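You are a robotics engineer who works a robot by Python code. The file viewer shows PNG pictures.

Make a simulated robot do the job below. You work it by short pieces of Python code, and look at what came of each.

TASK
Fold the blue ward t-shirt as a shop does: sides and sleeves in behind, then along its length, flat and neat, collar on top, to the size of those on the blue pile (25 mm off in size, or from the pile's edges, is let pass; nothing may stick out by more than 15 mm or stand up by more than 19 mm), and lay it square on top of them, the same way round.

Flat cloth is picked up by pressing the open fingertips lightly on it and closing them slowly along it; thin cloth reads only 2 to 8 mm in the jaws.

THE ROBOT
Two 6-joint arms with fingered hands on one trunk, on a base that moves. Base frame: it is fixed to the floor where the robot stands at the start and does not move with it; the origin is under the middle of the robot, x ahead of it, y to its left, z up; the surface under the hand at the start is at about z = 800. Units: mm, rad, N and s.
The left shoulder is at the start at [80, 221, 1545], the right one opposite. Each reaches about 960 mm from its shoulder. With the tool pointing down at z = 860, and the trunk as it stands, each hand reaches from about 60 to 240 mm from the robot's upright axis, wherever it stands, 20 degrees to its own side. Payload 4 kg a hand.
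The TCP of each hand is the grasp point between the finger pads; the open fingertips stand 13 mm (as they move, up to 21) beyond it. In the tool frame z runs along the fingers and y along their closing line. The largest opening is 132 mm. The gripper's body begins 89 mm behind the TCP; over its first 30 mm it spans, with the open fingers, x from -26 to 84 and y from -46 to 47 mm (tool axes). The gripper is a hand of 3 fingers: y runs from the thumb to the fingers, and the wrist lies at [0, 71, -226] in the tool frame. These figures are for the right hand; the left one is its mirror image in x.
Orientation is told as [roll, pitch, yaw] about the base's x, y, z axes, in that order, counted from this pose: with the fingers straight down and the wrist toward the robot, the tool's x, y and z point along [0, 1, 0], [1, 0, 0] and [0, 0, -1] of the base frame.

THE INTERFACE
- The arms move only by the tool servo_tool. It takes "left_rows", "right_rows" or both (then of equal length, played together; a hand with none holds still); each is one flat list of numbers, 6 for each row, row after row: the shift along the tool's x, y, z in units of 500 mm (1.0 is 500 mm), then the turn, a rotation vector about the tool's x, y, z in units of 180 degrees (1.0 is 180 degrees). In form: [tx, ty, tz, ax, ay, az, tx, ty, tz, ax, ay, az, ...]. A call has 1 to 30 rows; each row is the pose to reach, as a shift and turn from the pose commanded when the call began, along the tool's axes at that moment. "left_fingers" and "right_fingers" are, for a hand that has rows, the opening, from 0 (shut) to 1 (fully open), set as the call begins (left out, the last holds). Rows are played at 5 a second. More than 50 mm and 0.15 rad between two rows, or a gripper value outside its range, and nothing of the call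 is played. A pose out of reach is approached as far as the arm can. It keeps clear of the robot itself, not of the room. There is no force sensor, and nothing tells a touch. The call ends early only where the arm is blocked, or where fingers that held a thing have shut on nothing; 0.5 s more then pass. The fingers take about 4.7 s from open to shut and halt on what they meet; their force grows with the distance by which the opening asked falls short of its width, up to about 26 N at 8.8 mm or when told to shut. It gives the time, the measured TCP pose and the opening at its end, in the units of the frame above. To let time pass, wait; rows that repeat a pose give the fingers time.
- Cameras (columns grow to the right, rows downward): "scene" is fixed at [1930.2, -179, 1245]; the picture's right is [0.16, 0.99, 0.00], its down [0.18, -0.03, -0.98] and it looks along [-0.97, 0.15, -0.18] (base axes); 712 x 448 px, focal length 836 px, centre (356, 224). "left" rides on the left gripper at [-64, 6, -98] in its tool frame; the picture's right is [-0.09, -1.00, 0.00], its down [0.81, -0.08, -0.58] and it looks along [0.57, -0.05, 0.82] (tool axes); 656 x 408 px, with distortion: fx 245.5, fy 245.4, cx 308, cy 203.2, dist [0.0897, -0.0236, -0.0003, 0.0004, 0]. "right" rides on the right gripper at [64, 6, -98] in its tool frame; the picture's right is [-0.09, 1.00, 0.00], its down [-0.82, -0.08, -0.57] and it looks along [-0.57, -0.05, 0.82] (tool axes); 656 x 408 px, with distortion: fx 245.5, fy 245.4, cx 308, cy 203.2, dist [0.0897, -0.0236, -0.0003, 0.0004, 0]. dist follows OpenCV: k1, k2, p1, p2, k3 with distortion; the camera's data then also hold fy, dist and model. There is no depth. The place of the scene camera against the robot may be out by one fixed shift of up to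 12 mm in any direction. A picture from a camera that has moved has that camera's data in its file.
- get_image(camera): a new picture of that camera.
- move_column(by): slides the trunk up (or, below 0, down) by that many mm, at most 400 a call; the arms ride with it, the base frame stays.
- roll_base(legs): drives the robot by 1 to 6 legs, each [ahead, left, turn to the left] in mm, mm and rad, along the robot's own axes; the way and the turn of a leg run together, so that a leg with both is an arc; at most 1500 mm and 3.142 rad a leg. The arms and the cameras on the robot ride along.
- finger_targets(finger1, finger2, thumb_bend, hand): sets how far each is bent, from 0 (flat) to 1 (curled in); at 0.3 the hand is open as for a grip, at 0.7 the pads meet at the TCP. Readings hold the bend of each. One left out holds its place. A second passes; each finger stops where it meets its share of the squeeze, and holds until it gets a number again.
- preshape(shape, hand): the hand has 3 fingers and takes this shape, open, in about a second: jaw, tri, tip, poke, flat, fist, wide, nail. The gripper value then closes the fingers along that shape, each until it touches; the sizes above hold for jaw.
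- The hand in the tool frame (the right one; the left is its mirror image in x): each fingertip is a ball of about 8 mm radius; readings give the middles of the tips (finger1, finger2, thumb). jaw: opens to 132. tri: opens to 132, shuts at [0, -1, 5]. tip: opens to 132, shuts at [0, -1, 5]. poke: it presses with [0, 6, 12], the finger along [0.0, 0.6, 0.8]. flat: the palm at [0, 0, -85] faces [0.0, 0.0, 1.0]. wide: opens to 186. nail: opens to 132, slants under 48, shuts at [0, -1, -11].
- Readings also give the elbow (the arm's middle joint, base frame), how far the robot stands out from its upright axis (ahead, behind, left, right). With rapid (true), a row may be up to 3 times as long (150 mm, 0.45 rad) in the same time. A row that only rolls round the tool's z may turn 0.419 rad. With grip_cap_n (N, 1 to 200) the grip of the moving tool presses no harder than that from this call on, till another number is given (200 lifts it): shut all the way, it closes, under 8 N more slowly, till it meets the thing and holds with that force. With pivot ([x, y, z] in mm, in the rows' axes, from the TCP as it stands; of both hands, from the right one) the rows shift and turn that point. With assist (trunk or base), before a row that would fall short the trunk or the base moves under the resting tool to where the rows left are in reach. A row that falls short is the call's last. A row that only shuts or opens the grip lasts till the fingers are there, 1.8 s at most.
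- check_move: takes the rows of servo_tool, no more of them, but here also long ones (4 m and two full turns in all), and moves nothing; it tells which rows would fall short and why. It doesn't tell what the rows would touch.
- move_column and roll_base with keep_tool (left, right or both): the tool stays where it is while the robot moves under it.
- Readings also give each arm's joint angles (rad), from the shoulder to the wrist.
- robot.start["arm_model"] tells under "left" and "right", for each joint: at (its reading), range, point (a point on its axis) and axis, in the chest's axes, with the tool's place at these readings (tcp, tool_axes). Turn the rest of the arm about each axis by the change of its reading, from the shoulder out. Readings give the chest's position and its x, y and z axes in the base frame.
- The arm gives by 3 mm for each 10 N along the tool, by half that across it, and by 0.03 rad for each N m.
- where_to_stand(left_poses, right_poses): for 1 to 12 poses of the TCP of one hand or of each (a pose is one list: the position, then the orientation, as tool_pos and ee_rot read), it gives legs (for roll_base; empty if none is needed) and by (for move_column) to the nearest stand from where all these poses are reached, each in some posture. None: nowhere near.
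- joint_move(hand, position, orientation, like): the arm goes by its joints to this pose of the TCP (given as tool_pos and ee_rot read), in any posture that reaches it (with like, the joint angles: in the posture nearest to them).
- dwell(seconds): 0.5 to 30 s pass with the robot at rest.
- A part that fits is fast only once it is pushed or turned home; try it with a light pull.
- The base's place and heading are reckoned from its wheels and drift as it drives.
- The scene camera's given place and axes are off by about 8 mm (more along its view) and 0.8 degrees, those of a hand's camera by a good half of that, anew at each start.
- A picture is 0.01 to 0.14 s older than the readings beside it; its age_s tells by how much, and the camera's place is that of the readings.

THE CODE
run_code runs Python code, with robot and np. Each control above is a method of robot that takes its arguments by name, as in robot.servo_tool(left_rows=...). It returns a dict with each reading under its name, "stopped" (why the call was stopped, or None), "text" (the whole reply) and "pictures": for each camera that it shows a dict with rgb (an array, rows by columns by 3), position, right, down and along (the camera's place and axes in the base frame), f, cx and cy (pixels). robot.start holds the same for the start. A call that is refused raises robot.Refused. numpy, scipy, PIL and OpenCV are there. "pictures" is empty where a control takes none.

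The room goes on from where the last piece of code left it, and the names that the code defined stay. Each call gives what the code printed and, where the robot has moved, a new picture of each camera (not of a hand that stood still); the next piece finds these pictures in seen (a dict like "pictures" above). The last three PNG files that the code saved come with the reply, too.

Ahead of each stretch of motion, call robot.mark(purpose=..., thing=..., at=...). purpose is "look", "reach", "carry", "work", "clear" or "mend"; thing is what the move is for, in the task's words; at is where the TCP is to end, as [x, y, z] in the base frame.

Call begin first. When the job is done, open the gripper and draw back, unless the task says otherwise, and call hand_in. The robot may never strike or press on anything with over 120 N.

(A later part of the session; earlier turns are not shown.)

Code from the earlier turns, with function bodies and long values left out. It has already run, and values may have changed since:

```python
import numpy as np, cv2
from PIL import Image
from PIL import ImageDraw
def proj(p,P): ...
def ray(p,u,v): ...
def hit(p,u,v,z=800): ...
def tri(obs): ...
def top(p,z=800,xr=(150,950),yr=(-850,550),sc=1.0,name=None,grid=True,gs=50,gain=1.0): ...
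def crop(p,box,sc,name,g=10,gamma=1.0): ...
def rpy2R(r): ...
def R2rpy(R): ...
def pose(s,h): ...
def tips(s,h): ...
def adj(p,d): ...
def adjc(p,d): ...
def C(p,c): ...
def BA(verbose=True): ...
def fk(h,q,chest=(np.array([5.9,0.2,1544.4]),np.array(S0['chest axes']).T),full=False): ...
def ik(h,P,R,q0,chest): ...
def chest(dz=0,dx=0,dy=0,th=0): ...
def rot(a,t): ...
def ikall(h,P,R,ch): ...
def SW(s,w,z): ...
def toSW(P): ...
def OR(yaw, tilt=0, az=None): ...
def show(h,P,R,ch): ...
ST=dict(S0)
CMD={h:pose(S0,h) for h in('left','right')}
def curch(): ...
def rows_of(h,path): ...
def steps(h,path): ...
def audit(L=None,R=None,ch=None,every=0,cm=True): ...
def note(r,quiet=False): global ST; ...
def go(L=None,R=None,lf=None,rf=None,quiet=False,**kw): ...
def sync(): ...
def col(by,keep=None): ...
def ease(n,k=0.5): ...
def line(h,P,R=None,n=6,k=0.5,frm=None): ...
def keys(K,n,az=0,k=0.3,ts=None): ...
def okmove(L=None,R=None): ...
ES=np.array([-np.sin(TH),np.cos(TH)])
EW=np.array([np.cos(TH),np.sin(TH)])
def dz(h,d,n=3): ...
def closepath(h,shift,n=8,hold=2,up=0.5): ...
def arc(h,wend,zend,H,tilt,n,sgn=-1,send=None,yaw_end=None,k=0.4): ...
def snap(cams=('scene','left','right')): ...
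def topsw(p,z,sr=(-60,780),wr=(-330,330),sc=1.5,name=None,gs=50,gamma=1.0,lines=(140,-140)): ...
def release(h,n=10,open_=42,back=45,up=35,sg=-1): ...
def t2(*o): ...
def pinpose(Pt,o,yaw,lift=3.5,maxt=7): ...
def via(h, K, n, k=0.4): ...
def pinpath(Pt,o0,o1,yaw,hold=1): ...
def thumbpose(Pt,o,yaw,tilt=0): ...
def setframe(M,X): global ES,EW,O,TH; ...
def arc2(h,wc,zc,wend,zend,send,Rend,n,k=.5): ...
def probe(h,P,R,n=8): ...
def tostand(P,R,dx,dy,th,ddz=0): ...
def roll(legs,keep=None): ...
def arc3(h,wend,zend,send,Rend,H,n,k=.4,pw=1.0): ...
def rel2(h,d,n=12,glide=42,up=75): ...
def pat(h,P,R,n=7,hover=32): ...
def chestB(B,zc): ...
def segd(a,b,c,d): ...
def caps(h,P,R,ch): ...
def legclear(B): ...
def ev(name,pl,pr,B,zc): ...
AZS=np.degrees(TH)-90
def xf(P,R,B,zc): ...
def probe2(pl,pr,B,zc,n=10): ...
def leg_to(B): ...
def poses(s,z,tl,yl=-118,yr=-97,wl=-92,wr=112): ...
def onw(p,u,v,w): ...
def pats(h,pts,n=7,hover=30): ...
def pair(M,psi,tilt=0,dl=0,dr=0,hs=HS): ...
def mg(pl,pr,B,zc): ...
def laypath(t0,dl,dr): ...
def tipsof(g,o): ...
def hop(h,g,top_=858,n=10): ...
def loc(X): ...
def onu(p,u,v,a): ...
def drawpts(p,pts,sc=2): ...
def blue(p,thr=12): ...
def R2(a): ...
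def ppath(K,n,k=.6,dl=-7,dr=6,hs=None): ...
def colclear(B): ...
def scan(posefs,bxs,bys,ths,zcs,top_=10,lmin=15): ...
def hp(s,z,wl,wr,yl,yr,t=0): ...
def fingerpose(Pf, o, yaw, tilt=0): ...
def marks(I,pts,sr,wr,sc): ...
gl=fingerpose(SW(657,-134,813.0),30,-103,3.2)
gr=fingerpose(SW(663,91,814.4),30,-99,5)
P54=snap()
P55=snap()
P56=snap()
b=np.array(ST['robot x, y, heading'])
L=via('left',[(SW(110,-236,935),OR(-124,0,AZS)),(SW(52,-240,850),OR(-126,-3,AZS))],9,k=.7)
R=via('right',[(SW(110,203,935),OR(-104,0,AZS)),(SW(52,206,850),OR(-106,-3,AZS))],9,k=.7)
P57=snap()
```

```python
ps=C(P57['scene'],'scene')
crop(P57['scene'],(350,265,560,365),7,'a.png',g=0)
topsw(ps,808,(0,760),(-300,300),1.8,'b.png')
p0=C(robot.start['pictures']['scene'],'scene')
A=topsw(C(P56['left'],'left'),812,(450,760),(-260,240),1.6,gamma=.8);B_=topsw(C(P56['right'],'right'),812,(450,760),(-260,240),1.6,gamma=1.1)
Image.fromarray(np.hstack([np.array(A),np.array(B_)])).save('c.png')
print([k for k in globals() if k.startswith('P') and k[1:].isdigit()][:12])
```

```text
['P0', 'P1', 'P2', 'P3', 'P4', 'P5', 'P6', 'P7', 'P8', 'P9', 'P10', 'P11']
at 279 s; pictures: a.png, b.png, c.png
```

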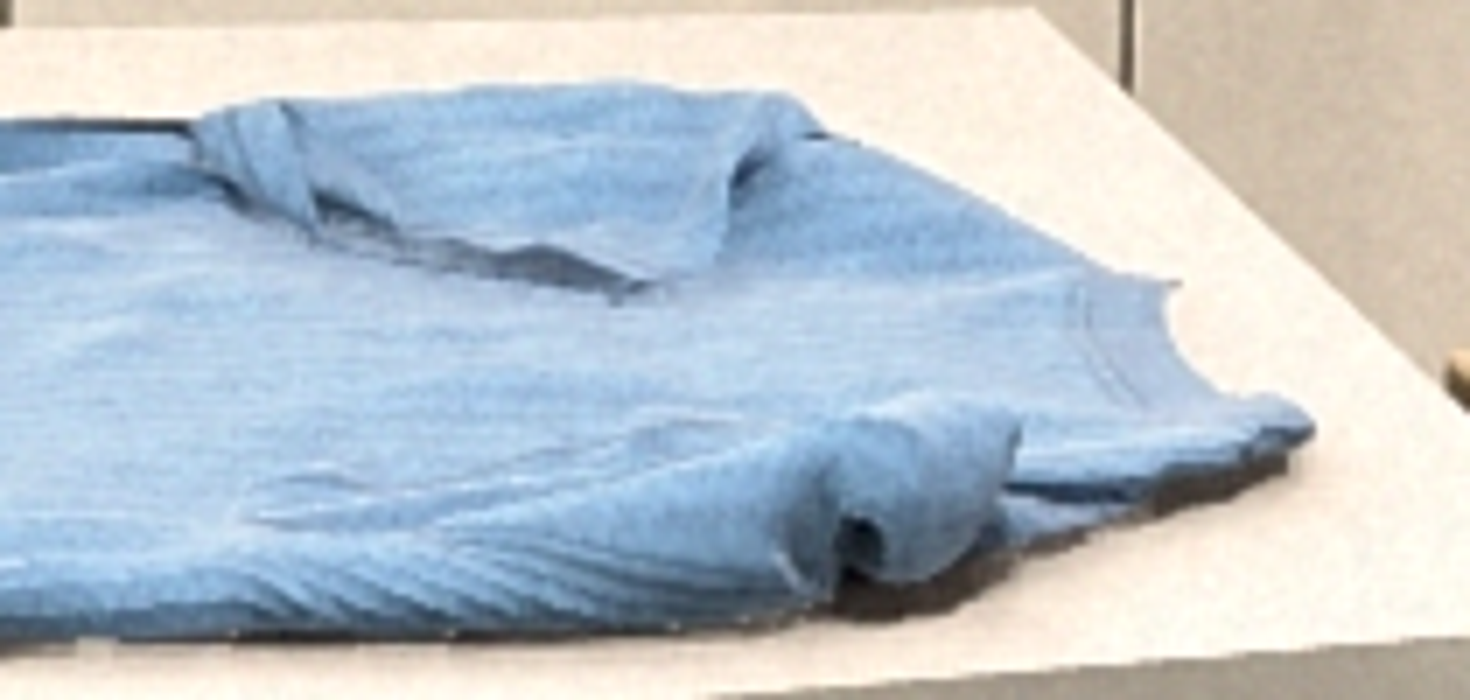

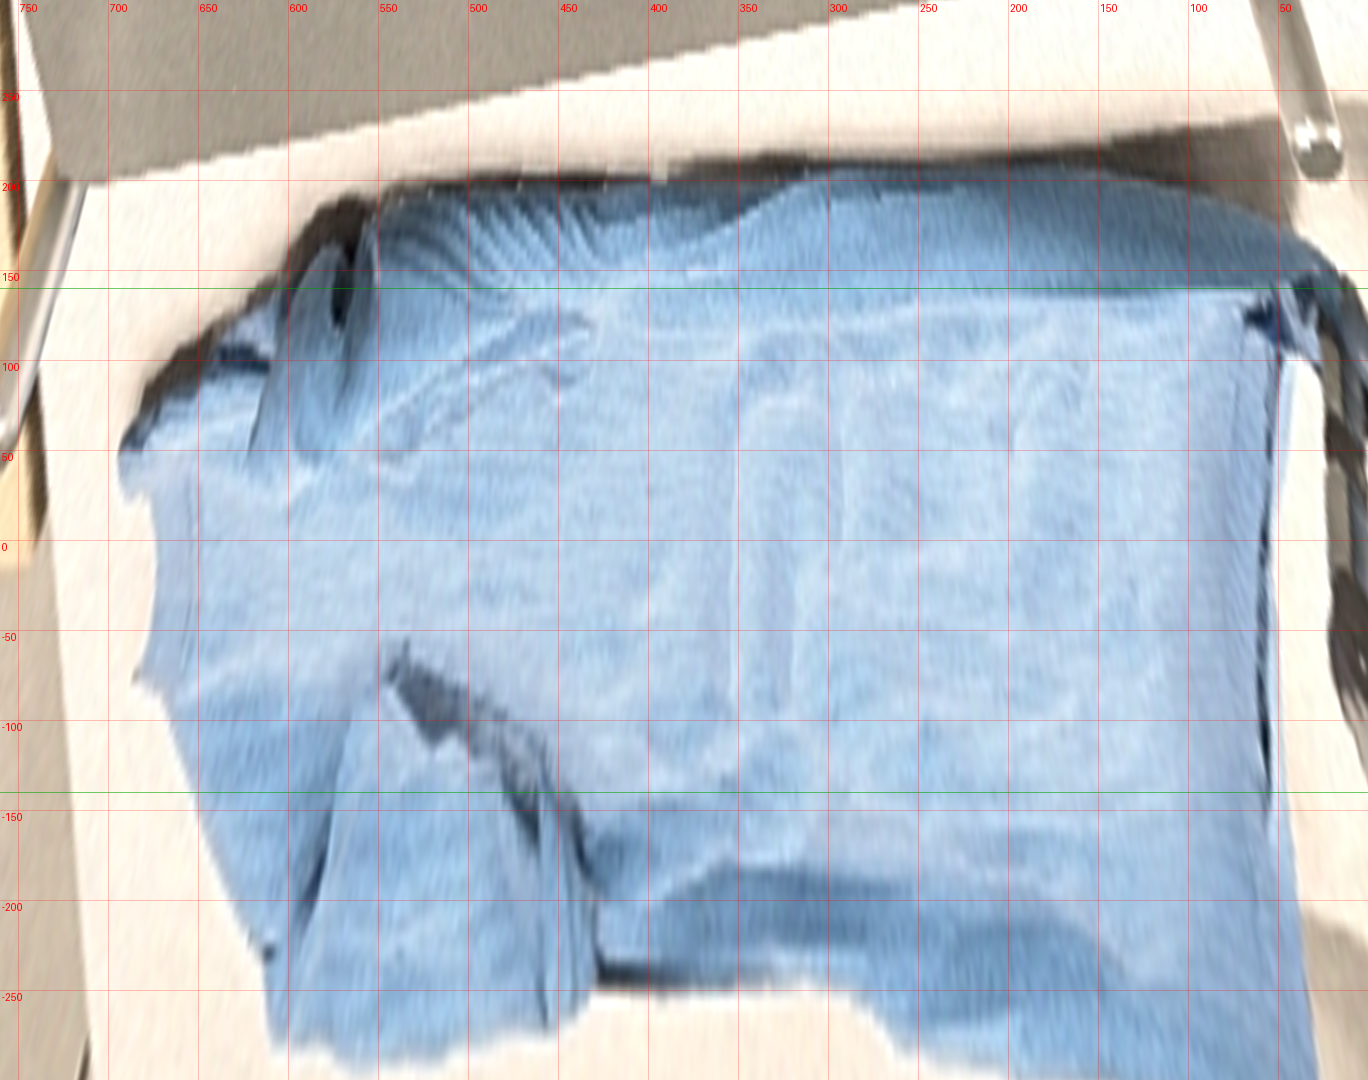

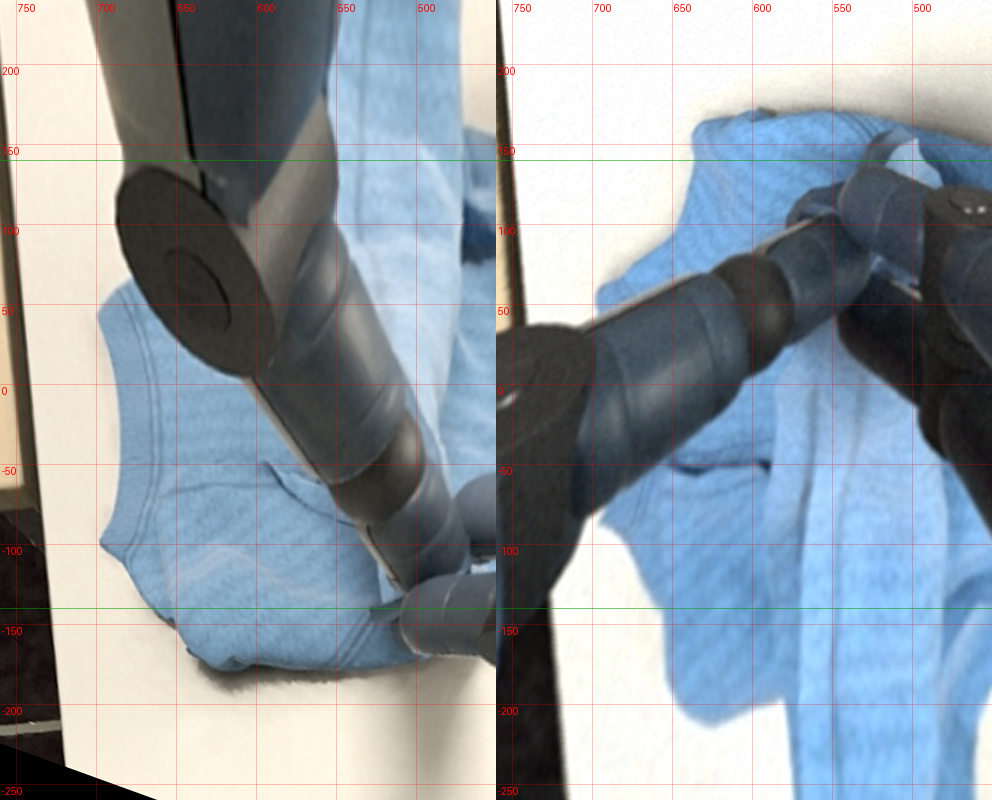

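```python
import time
P58=snap()
print(ST.keys()); print(CMD['left'][0],CMD['right'][0])
crop(P58['scene'],(0,150,712,448),2,'a.png',g=0)
topsw(C(P58['scene'],'scene'),803,sr=(-60,780),wr=(-330,330),sc=1.5,name='b.png',gamma=.8)
I=Image.new('RGB',(1312,408));I.paste(Image.fromarray(P58['left']['rgb']),(0,0));I.paste(Image.fromarray(P58['right']['rgb']),(656,0));I.save('c.png')
```

```text
dict_keys(['stopped', 'text', 'time', 'left_tool_pos', 'left_ee_rot', 'left_gripper_width', 'left_shape', 'left_bend', 'left_fingertips', 'left_joint angles', 'left_elbow', 'right_tool_pos', 'right_ee_rot', 'right_gripper_width', 'right_shape', 'right_bend', 'right_fingertips', 'right_joint angles', 'right_elbow', 'trunk travel left (down, up)', 'robot x, y, heading', 'stands out', 'chest position', 'chest axes', 'pictures', 'arm_model', "left joints allow a turn about the tool's z of", "right joints allow a turn about the tool's z of"])
[ 252.482 -252.173  850.   ] [ 693.373 -319.485  850.   ]
at 279 s; pictures: a.png, b.png, c.png
```

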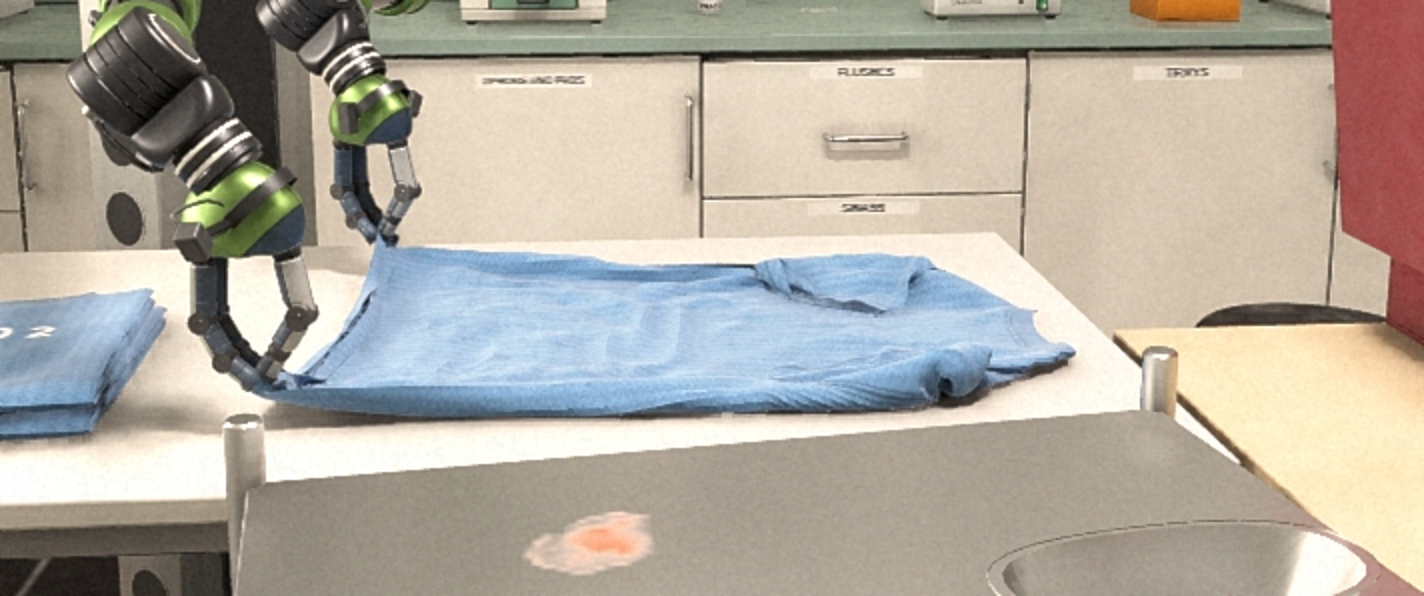

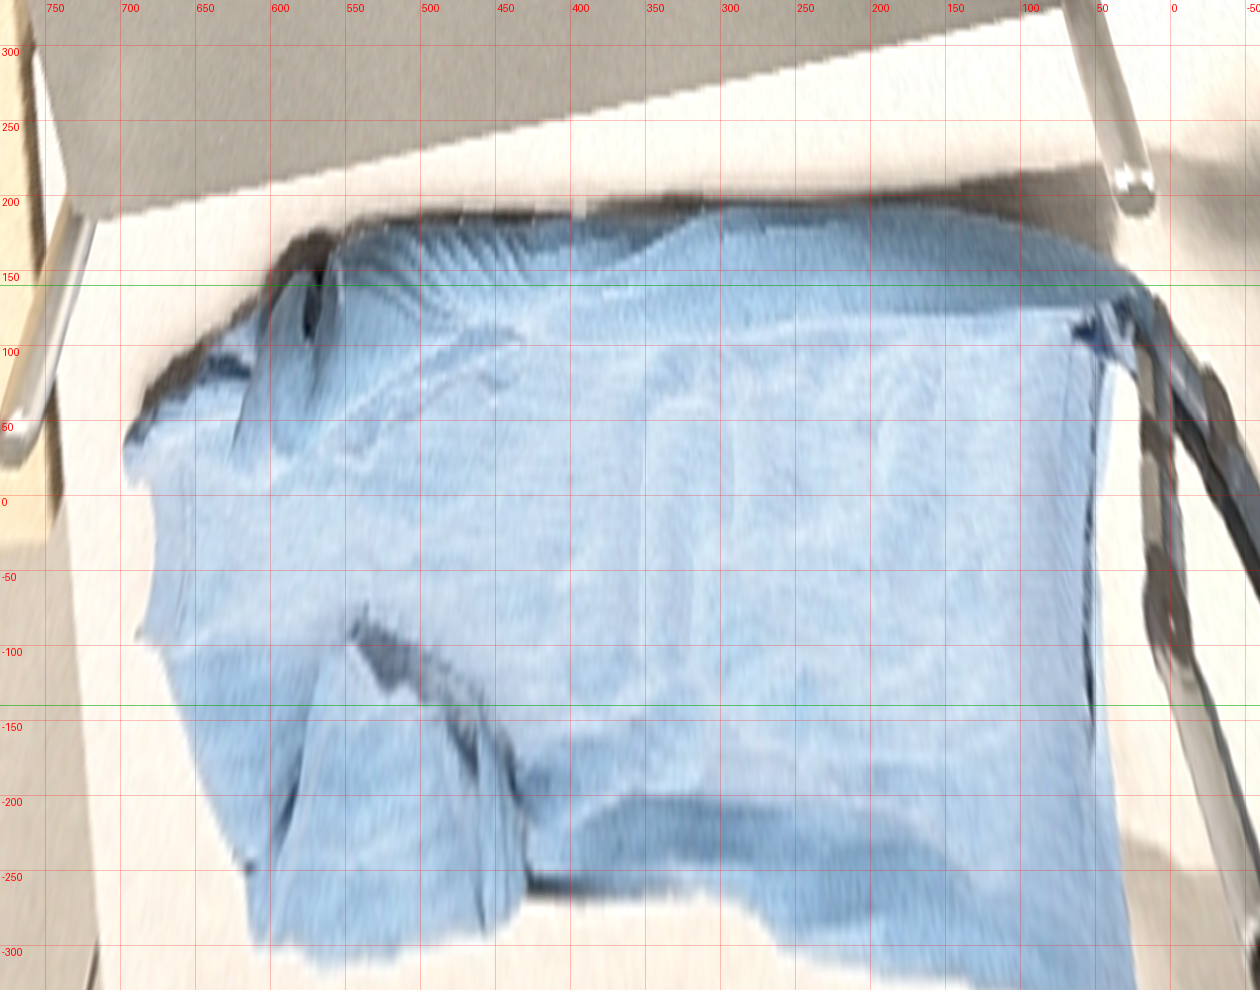

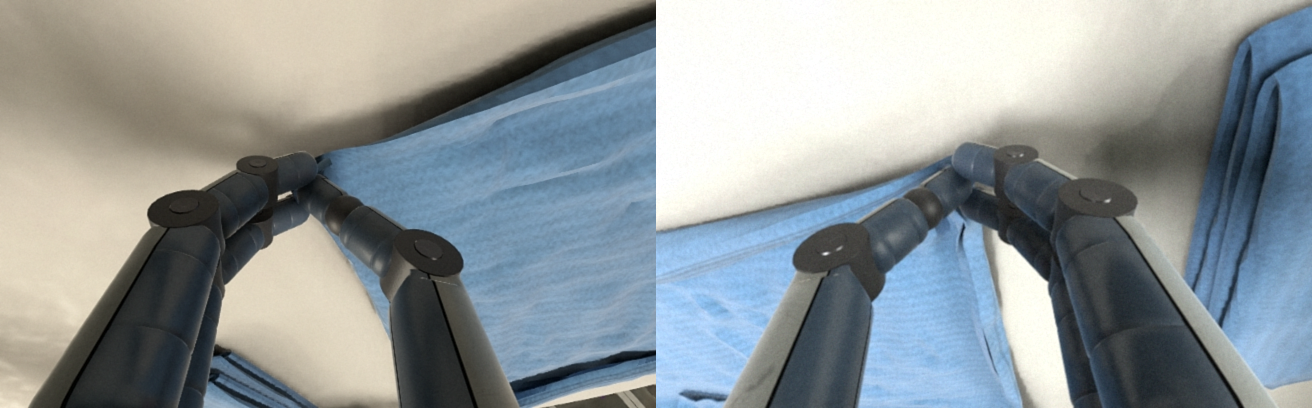

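```python
ks=[i for i in range(59) if f'P{i}' in globals() and isinstance(globals()[f'P{i}'],dict) and 'scene' in globals()[f'P{i}']]
print(ks)
def sheet(ids,name,box=(60,220,580,380)):
    w,h=box[2]-box[0],box[3]-box[1]
    I=Image.new('RGB',(w*3,h*((len(ids)+2)//3)))
    for j,i in enumerate(ids):
        im=Image.fromarray(globals()[f'P{i}']['scene']['rgb']).crop(box);ImageDraw.Draw(im).text((3,3),str(i),fill=(255,0,0));I.paste(im,((j%3)*w,(j//3)*h))
    I.save(name)
sheet(ks[:18],'a.png');sheet(ks[18:36],'b.png');sheet(ks[36:57],'c.png',box=(0,200,520,380))
```

```text
[0, 1, 2, 3, 4, 5, 6, 7, 8, 9, 10, 11, 12, 13, 14, 15, 16, 17, 18, 19, 20, 21, 22, 23, 24, 25, 26, 27, 28, 29, 30, 31, 32, 33, 34, 35, 36, 37, 38, 39, 40, 41, 42, 43, 44, 45, 46, 47, 48, 49, 50, 51, 52, 53, 54, 55, 56, 57, 58]
at 279 s; pictures: a.png, b.png, c.png
```

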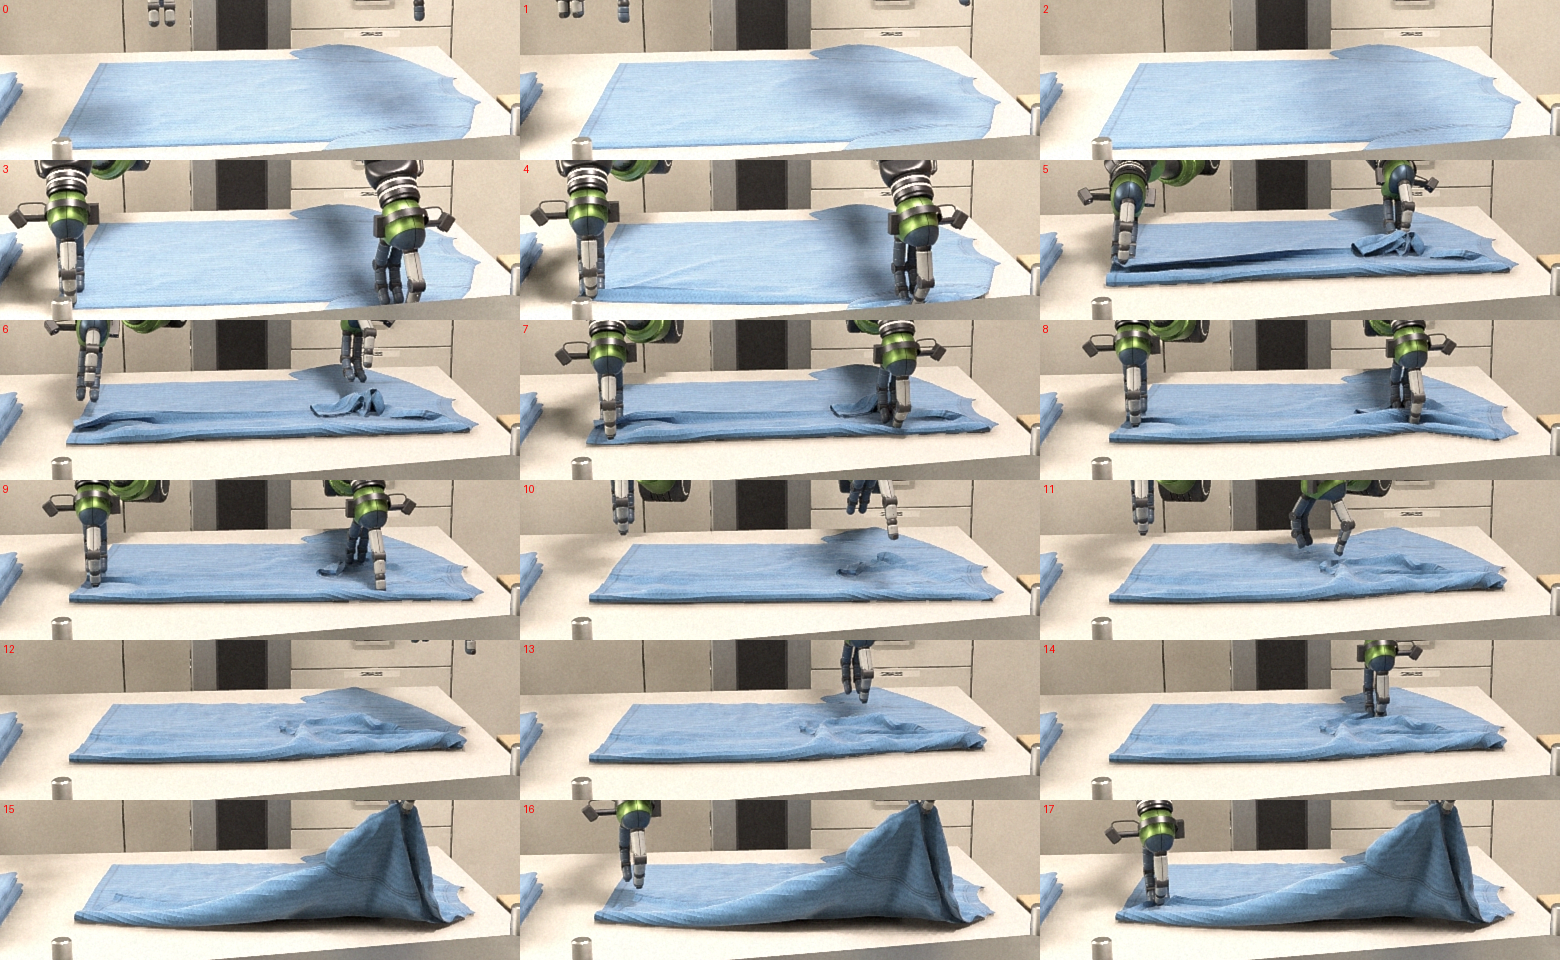

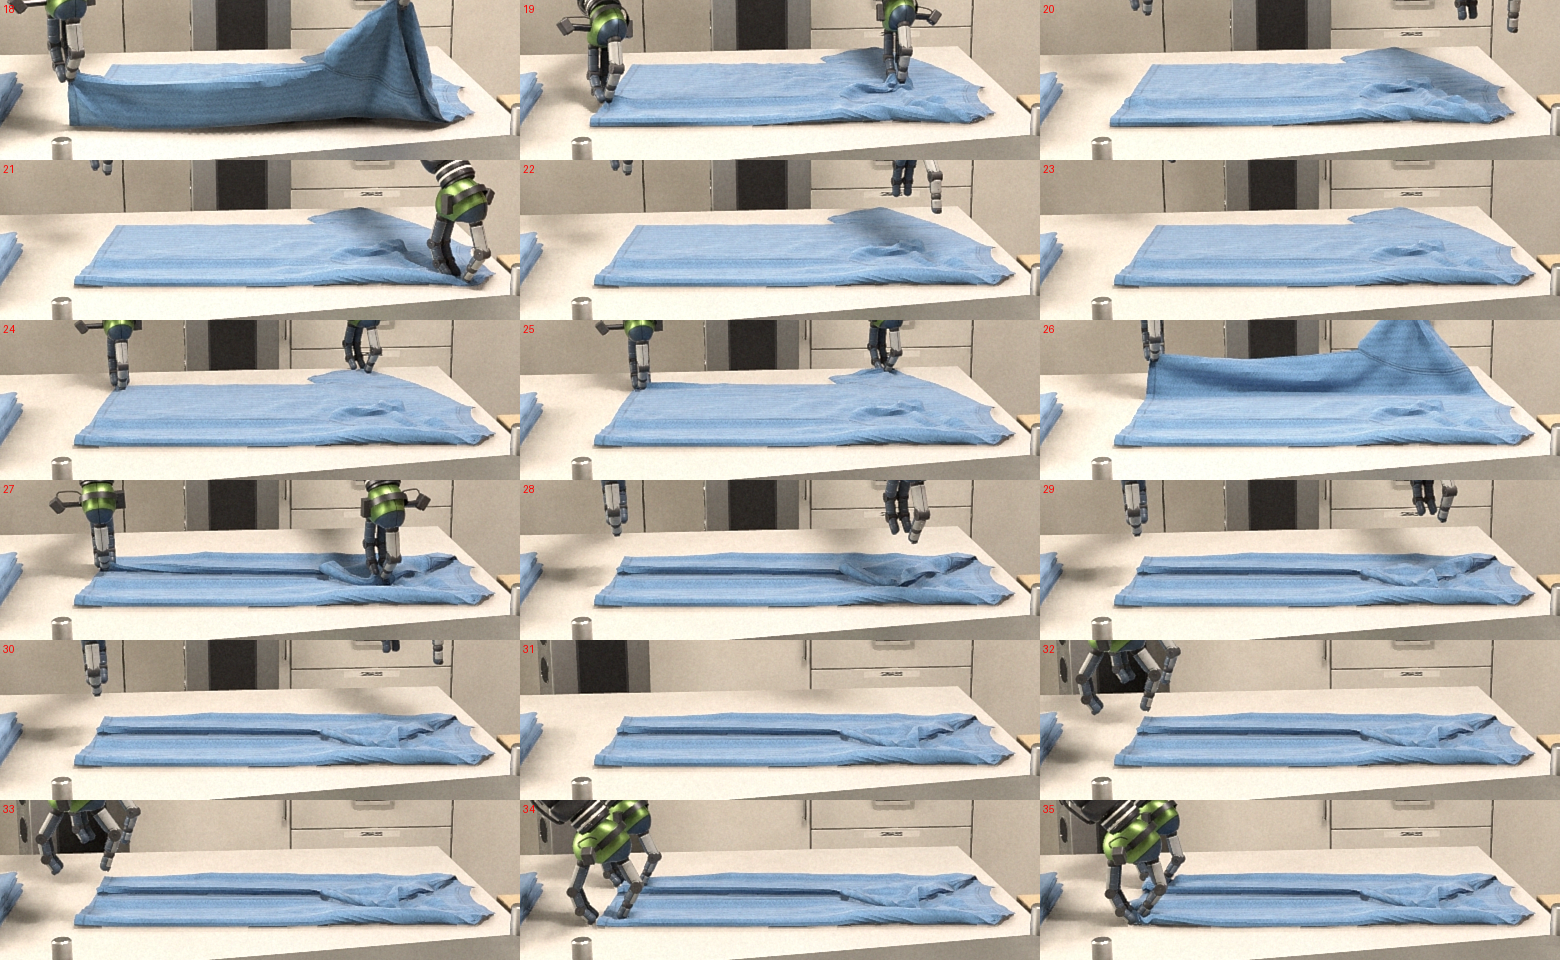

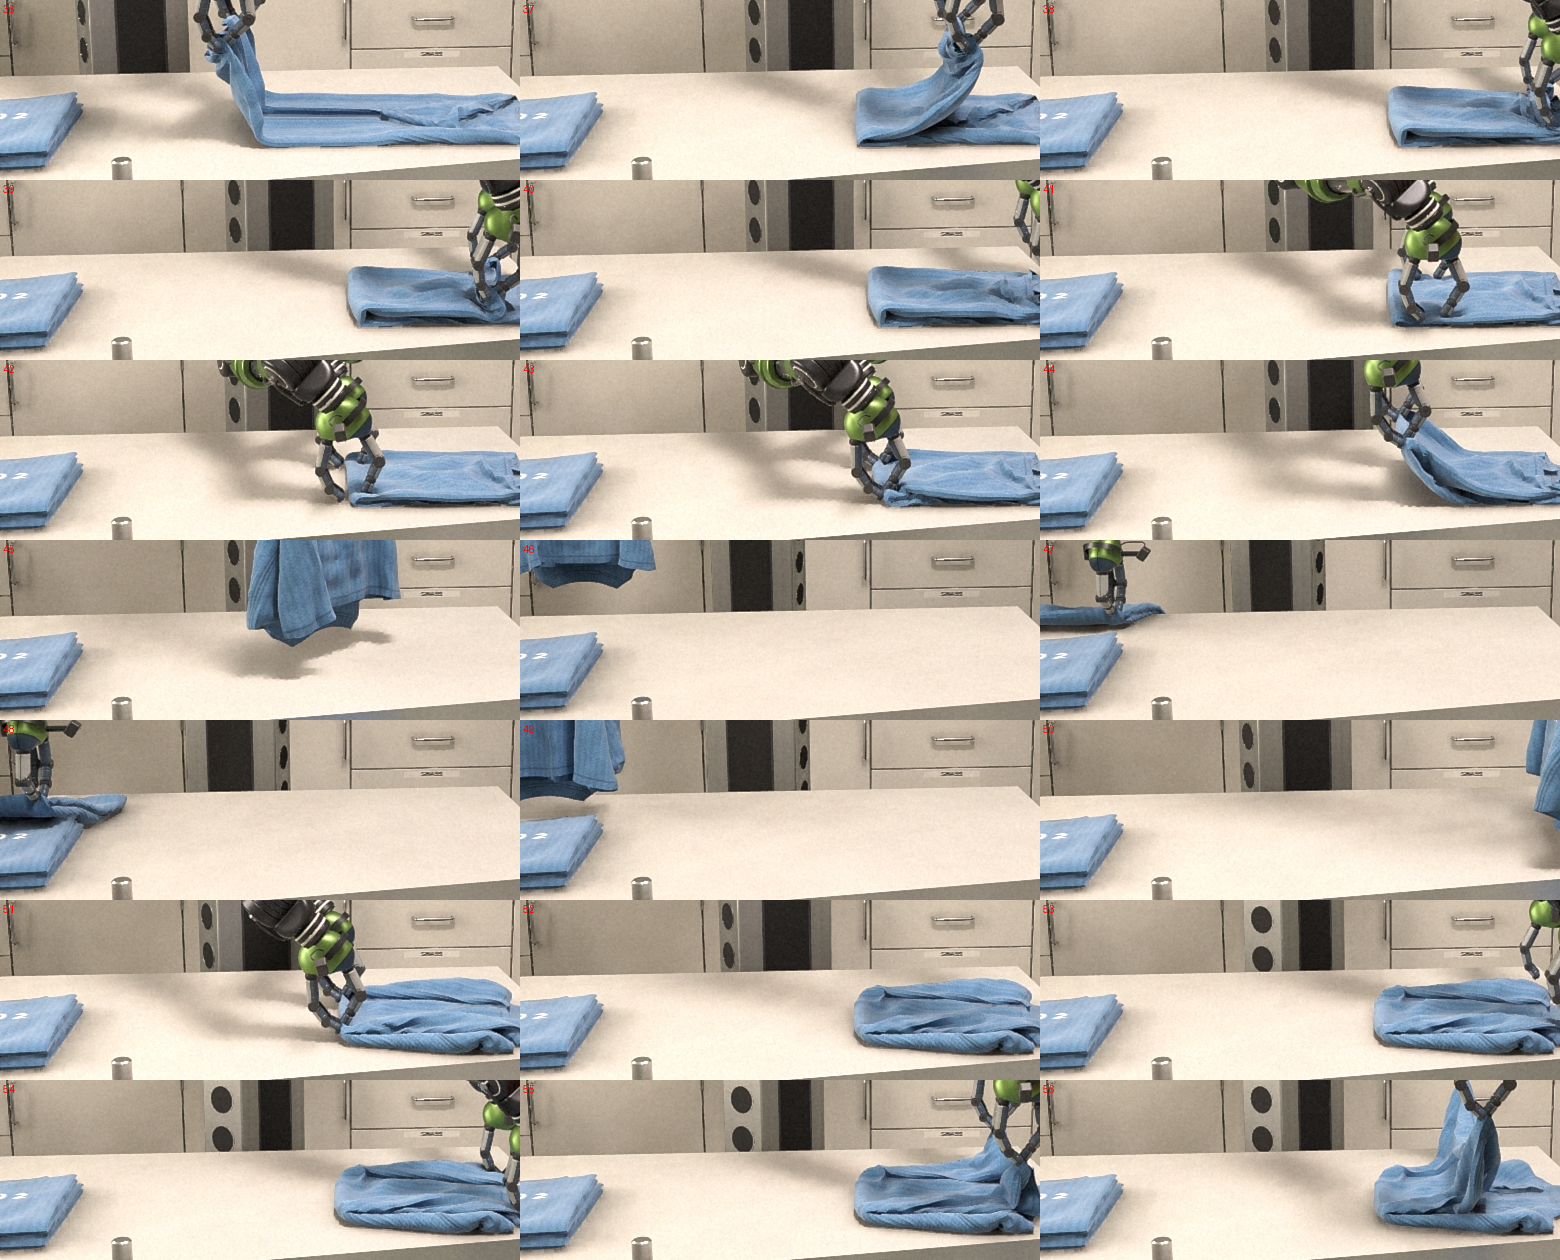

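```python
import itertools
def PP(sl,wl,zl,yl,sr,wr,zr,yr): return (SW(sl,wl,zl),OR(yl)),(SW(sr,wr,zr),OR(yr))
far=[PP(550,50,818,-170,55,210,815,-170),PP(545,150,1030,-170,45,140,915,-170),PP(539,-120,825,-170,45,-10,820,-170)]
near=[PP(520,-90,818,-170,55,-245,815,-170),PP(535,-170,1030,-170,45,-170,915,-170),PP(533,90,825,-170,45,-20,820,-170)]
t0=time.time()
scan(far+near,[-140,-100,-60,-20],[-60,0],[-10,0],[1330,1400,1470],top_=8)
print(time.time()-t0)
print(ST['robot x, y, heading'],ST['chest position'],ST['trunk travel left (down, up)'])
```

```text
(0.06, -20, 0, 0, 1470, [0.22, 0.14, 0.18, 0.26, 0.06, 0.28], [0.38, 0.3, 0.39, 0.48, 0.33, 0.39], [332.0, 331.0, 332.0, 308.0, 302.0, 329.0], 78.0)
(0.02, -20, 0, 0, 1400, [0.16, 0.1, 0.13, 0.2, 0.02, 0.21], [0.35, 0.25, 0.32, 0.31, 0.14, 0.32], [332.0, 331.0, 332.0, 308.0, 312.0, 329.0], 78.0)
(0.02, -60, 0, 0, 1400, [0.16, 0.12, 0.12, 0.19, 0.02, 0.22], [0.41, 0.25, 0.3, 0.36, 0.22, 0.3], [332.0, 331.0, 332.0, 320.0, 324.0, 330.0], 96.0)
(-0.02, -60, 0, 0, 1330, [0.12, 0.09, 0.09, 0.15, -0.02, 0.17], [0.3, 0.2, 0.24, 0.16, 0.07, 0.24], [332.0, 331.0, 332.0, 321.0, 328.0, 330.0], 96.0)
(-0.02, -100, 0, 0, 1330, [0.13, 0.11, 0.08, 0.14, -0.02, 0.18], [0.36, 0.21, 0.23, 0.22, 0.16, 0.23], [331.0, 330.0, 332.0, 326.0, 331.0, 331.0], 118.0)
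(-0.03, -20, 0, 0, 1330, [0.12, 0.08, 0.09, 0.16, -0.03, 0.16], [0.28, 0.2, 0.26, 0.1, -0.02, 0.26], [332.0, 331.0, 332.0, 309.0, 323.0, 329.0], 78.0)
(-0.03, -20, 0, -10, 1400, [0.11, 0.07, 0.07, 0.16, -0.03, 0.17], [0.38, 0.23, 0.27, 0.3, 0.21, 0.27], [332.0, 332.0, 330.0, 331.0, 328.0, 332.0], 97.0)
(-0.06, -60, 0, -10, 1330, [0.08, 0.05, 0.04, 0.11, -0.06, 0.13], [0.33, 0.19, 0.2, 0.19, 0.13, 0.2], [332.0, 332.0, 332.0, 332.0, 332.0, 332.0], 110.0)
0.4390146732330322
[-29.6, -383.7, 0.878] [-23.8, -380.3, 1494.3] [-747.0, 93.0]
at 279 s; pictures: none, as the robot has not moved
```

```python
scan(far+near,[-100,-60,-20,20],[-160,-80,0],[0,10,20,30],[1430,1494,1540],top_=14)
```

```text
(0.14, 20, 0, 10, 1540, [0.37, 0.2, 0.29, 0.39, 0.14, 0.43], [0.55, 0.43, 0.65, 0.43, 0.45, 0.67], [328.0, 321.0, 312.0, 149.0, 218.0, 306.0], 51.0)
(0.11, 20, 0, 10, 1494, [0.28, 0.17, 0.24, 0.33, 0.11, 0.36], [0.52, 0.38, 0.57, 0.37, 0.31, 0.58], [329.0, 321.0, 307.0, 136.0, 214.0, 304.0], 51.0)
(0.1, -20, 0, 10, 1494, [0.3, 0.18, 0.23, 0.31, 0.1, 0.42], [0.58, 0.37, 0.52, 0.44, 0.35, 0.52], [327.0, 321.0, 318.0, 221.0, 252.0, 311.0], 69.0)
(0.09, 20, 0, 0, 1494, [0.24, 0.14, 0.21, 0.31, 0.09, 0.3], [0.51, 0.33, 0.46, 0.41, 0.34, 0.46], [332.0, 331.0, 330.0, 272.0, 278.0, 327.0], 65.0)
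(0.07, 20, 0, 10, 1430, [0.21, 0.13, 0.19, 0.26, 0.07, 0.26], [0.41, 0.32, 0.49, 0.3, 0.12, 0.5], [330.0, 320.0, 304.0, 122.0, 217.0, 302.0], 51.0)
(0.06, -20, 0, 20, 1430, [0.25, 0.18, 0.18, 0.24, 0.06, 0.35], [0.47, 0.37, 0.55, 0.36, 0.15, 0.56], [316.0, 295.0, 279.0, 90.0, 181.0, 277.0], 73.0)
(0.06, -20, 0, 10, 1430, [0.22, 0.15, 0.18, 0.25, 0.06, 0.28], [0.42, 0.31, 0.43, 0.38, 0.17, 0.44], [328.0, 321.0, 315.0, 216.0, 257.0, 310.0], 69.0)
(0.05, -60, 0, 10, 1430, [0.24, 0.17, 0.17, 0.23, 0.05, 0.34], [0.46, 0.3, 0.4, 0.42, 0.24, 0.4], [326.0, 320.0, 324.0, 267.0, 284.0, 314.0], 93.0)
(0.04, -20, 0, 0, 1430, [0.18, 0.12, 0.15, 0.23, 0.04, 0.24], [0.4, 0.27, 0.35, 0.41, 0.22, 0.35], [332.0, 331.0, 332.0, 308.0, 307.0, 329.0], 78.0)
(0.02, 20, 0, 20, 1494, [0.32, 0.19, 0.24, 0.32, 0.11, 0.4], [0.58, 0.46, 0.72, 0.02, 0.3, 0.74], [319.0, 294.0, 268.0, 94.0, 138.0, 267.0], 49.0)
(0.02, 20, 0, 20, 1430, [0.23, 0.15, 0.19, 0.26, 0.07, 0.29], [0.47, 0.39, 0.62, 0.02, 0.11, 0.6], [322.0, 294.0, 263.0, 80.0, 132.0, 261.0], 49.0)
(0.01, 20, 0, 0, 1430, [0.18, 0.11, 0.17, 0.25, 0.01, 0.23], [0.37, 0.27, 0.38, 0.34, 0.16, 0.39], [332.0, 331.0, 328.0, 271.0, 285.0, 327.0], 65.0)
(-0.09, 20, -80, 0, 1494, [-0.03, -0.01, -0.09, -0.06, -0.05, 0.06], [0.26, 0.13, 0.13, 0.41, -0.08, 0.12], [332.0, 332.0, 320.0, 290.0, 322.0, 332.0], 143.0)
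(-0.1, 20, -80, 0, 1430, [-0.04, -0.02, -0.1, -0.07, -0.07, 0.03], [0.17, 0.1, 0.09, 0.33, -0.09, 0.09], [332.0, 332.0, 318.0, 288.0, 329.0, 332.0], 143.0)
at 279 s; pictures: none, as the robot has not moved
```

```python
B5=np.array([-10,0,np.radians(10)])
lg=leg_to(B5);print(lg)
b0=np.array(ST['robot x, y, heading'])
for t in np.linspace(0,1,6):
    th=lg[2]*t;V=np.eye(2)*t if abs(th)<1e-6 else np.array([[np.sin(th),-(1-np.cos(th))],[1-np.cos(th),np.sin(th)]])/lg[2]
    b=np.array([*(b0[:2]+R2(b0[2])@V@np.array(lg[:2])),b0[2]+th]);print(b.round(2),legclear(b),round(colclear(b)))
robot.mark(purpose='mend',thing='blue t-shirt: lay the unfolded hem flat',at=SW(40,212,818).tolist())
L=line('left',SW(40,-246,818),n=6);R=line('right',SW(40,212,818),n=6)
audit(L,R,cm=False)
r=go(L,R)
P59=snap()
crop(P59['scene'],(0,150,712,448),2,'a.png',g=0)
```

```text
[214.07044990711918, 328.6709269374978, -0.703467074800567]
[ -29.6  -383.7     0.88] [ 25. 446.] 97
[ -47.5  -307.39    0.74] [107. 372.] 139
[ -54.51 -229.32    0.6 ] [188. 296.] 171
[ -50.52 -151.04    0.46] [264. 219.] 192
[-35.58 -74.09   0.32] [335. 141.] 202
[-10.     0.     0.17] [399.  64.] 201
left 6 step 7.1 0.000 min margin 0.57 at 5 max dq 0.02
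right 6 step 7.1 0.000 min margin 0.79 at 0 max dq 0.03
t 281.2 stopped None chest [-24.1, -380.2, 1494.4] base [-29.6, -383.7, 0.878]
  left [ 245.6 -260.8  817.7] err [ 0.9  2.3 -0.3] [-0.    -0.001  0.001] w 0.0 tips [[2.5, 4.7], [3.5, 4.2], [-5.3, 4.1]] low [805.2 805.1 805.9]
  right [ 698.2 -329.8  818.1] err [0.7 2.5 0.1] [-0.007  0.002  0.002] w 0.0 tips [[4.3, 7.4], [5.0, 5.8], [-5.0, 4.4]] low [802.4 804.2 805.9]
at 281 s; pictures: scene, right, left, a.png
```

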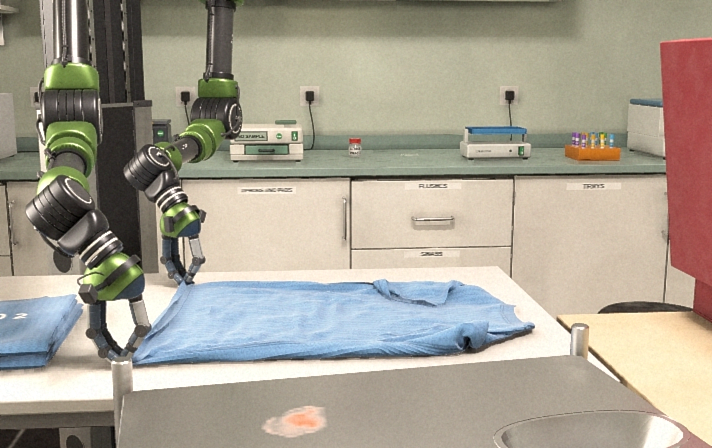

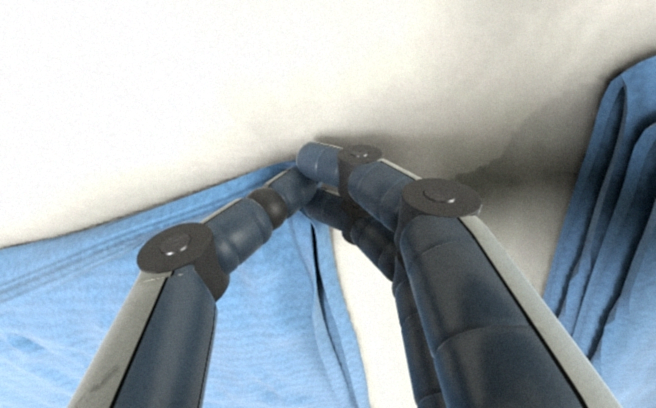

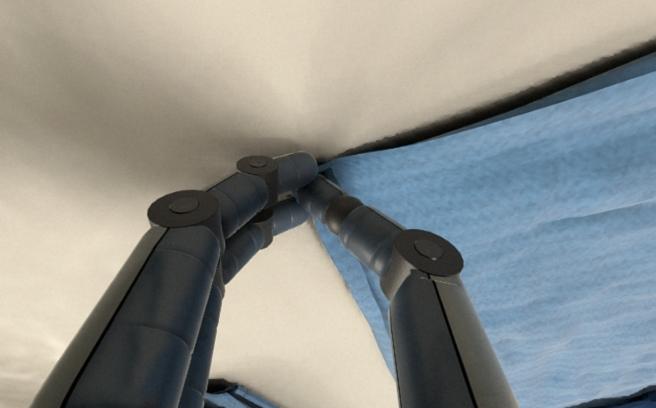

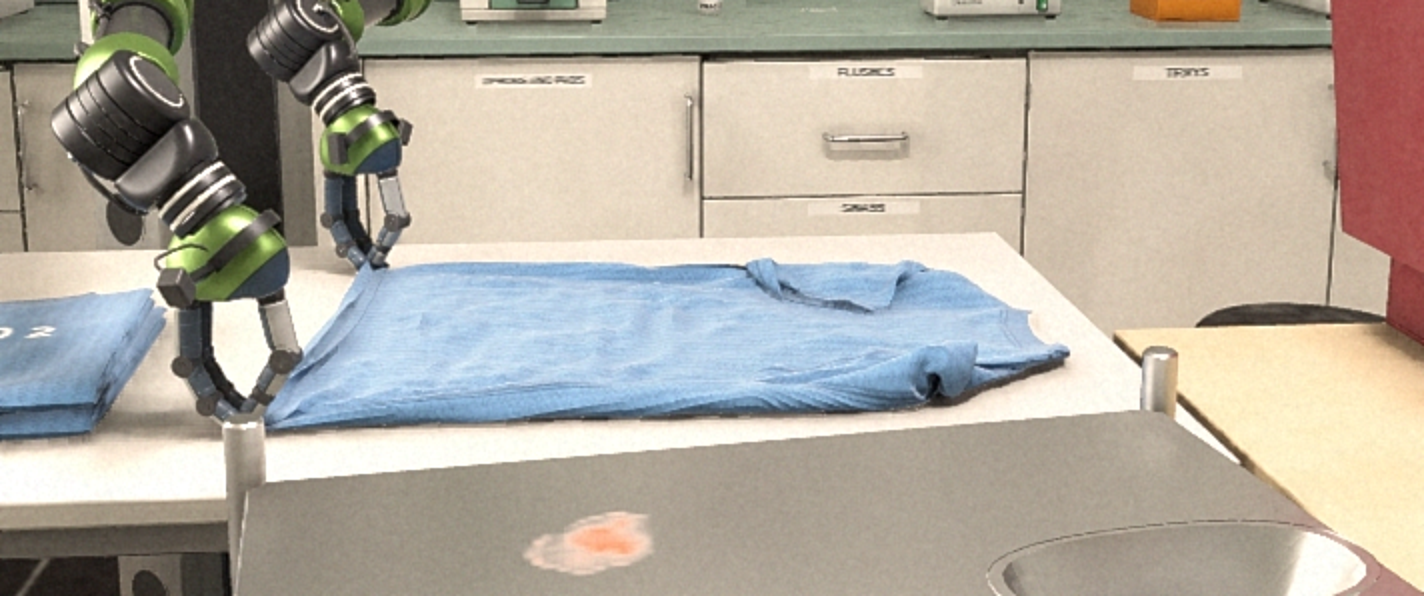

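```python
def glide(h,d,dist=30,n=6,up=3):
    p,R=CMD[h];d=np.array([*d,0.]);d/=np.linalg.norm(d)
    ts=[0.02,0.08,0.22,0.45,0.72,1.0] if n==6 else (np.arange(1,n+1)/n)**1.8
    return [(p+d*dist*t+[0,0,0.5+up*t*t],R) for t in ts]
def chain(h,*fs):
    sav=CMD[h];out=[]
    for f in fs:
        seg=f();out+=seg;CMD[h]=seg[-1]
    CMD[h]=sav;return out
gl=xf(SW(565,30,1000),OR(-170),B5,1494);gr=xf(SW(65,200,965),OR(-170),B5,1494)
print(gl[0],gr[0])
dl=-ES-0.5*EW;dr=-ES+0.3*EW
L=chain('left',lambda:glide('left',dl),lambda:via('left',[(CMD['left'][0]+[-4,-6,45],CMD['left'][1]),(CMD['left'][0]+[10,70,130],CMD['left'][1]),gl],18,k=.5))
R=chain('right',lambda:glide('right',dr),lambda:via('right',[(CMD['right'][0]+[0,-6,45],CMD['right'][1]),gr],18,k=.5))
audit(L,R)
```

```text
[ 294.599  172.177 1000.4  ] [ 701.533 -164.43   965.4  ]
left 24 step 37.7 0.008 min margin 0.09 at 23 max dq 0.10
right 24 step 22.1 0.035 min margin 0.29 at 23 max dq 0.08
every row is in reach
left fingertips at the last pose, as now bent (base frame): [[284.0, 180.0, 993.0], [302.0, 164.0, 994.0], [299.0, 178.0, 994.0]]
right fingertips at the last pose, as now bent (base frame): [[709.0, -173.0, 958.0], [690.0, -158.0, 959.0], [705.0, -158.0, 960.0]]
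at 281 s; pictures: scene
```

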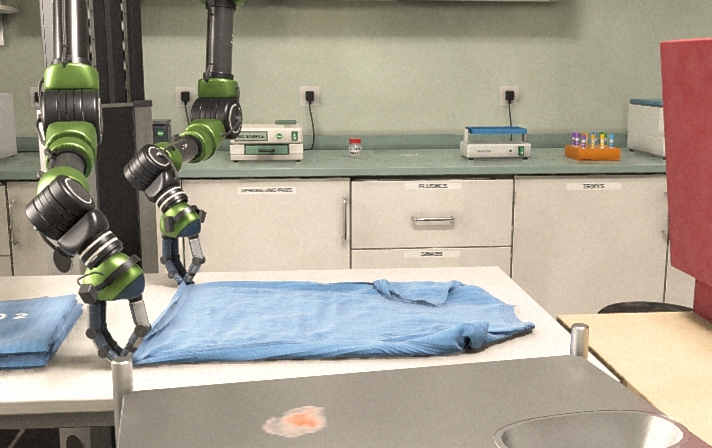

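```python
robot.mark(purpose='clear',thing='blue t-shirt hem corners',at=gr[0].tolist())
r=go(L,R,lf=28,rf=28)
P60=snap()
crop(P60['scene'],(0,150,712,448),2,'a.png',g=0)
```

```text
t 287.4 stopped None chest [-23.6, -378.6, 1494.3] base [-29.6, -383.7, 0.878]
  left [295.1 174.1 998.3] err [ 0.5  1.9 -2.1] [0.    0.    0.002] w 26.8 tips [[22.5, 5.0], [21.8, 5.9], [-24.0, 4.1]] low [985.3 984.4 986.2]
  right [ 702.  -161.4  964.3] err [ 0.5  3.  -1.1] [ 0.     0.004 -0.001] w 28.9 tips [[21.6, 5.1], [22.1, 5.2], [-23.7, 3.6]] low [951.2 951.2 952.7]
at 287 s; pictures: scene, right, left, a.png
```

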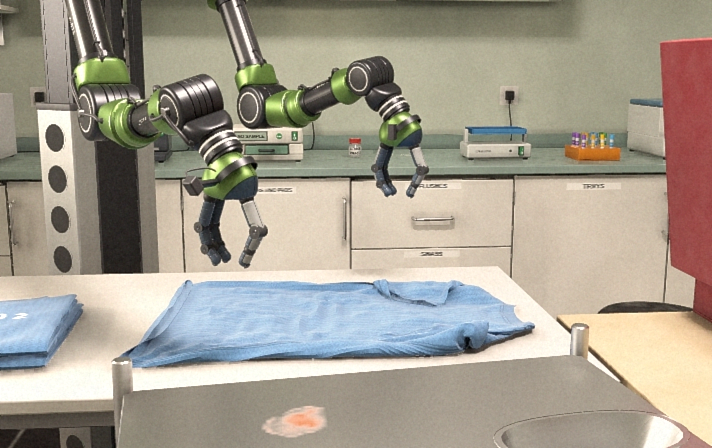

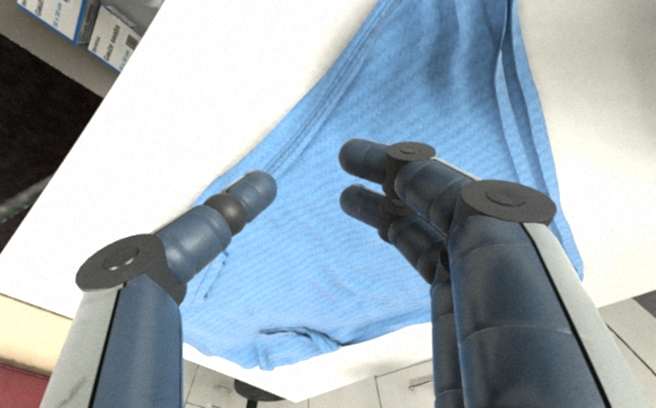

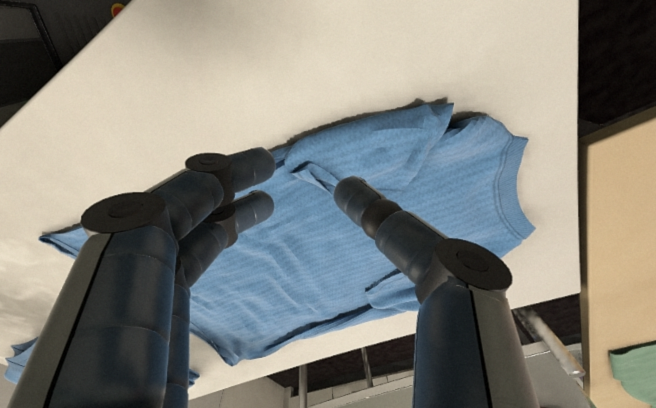

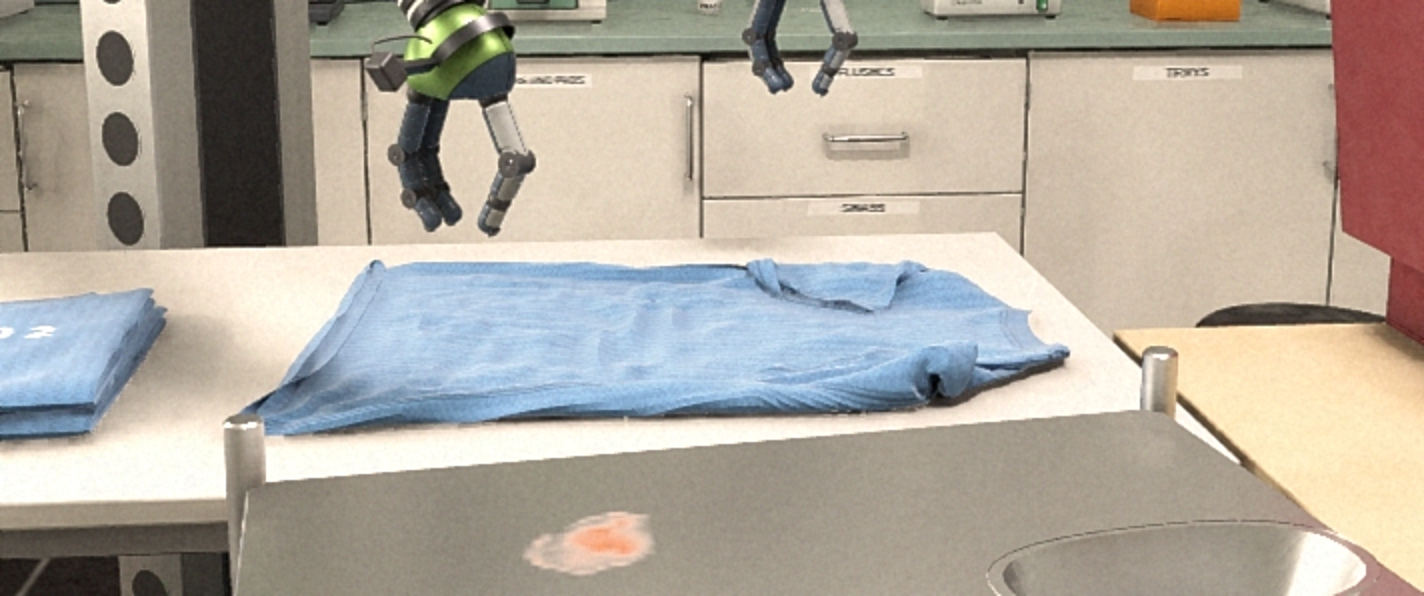

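```python
robot.mark(purpose='reach',thing='blue t-shirt far cuff and hem corner',at=SW(65,200,965).tolist())
r=roll([leg_to(B5)])
P61=snap()
topsw(C(P60['left'],'left'),805,sr=(-20,740),wr=(-330,300),sc=1.6,name='a.png',gamma=.8,lines=())
topsw(C(P61['left'],'left'),805,sr=(-20,740),wr=(-330,300),sc=1.6,name='b.png',gamma=.8,lines=())
topsw(C(P61['right'],'right'),805,sr=(-20,740),wr=(-330,300),sc=1.6,name='c.png',gamma=1.2,lines=())
```

```text
t 290.7 stopped None chest [-6.3, -7.5, 1494.3] base [-8.9, -7.2, 0.18]
  left [593.6 210.2 998.6] err [0. 0. 0.] [0. 0. 0.] w 26.8 tips [[22.5, 5.0], [21.8, 5.9], [-24.0, 4.1]] low [985.6 984.7 986.5]
  right [ 688.7 -308.6  964.2] err [0. 0. 0.] [0. 0. 0.] w 28.9 tips [[21.6, 5.1], [22.1, 5.2], [-23.7, 3.6]] low [951.1 951.1 952.6]
at 291 s; pictures: scene, right, left, a.png, b.png, c.png
```

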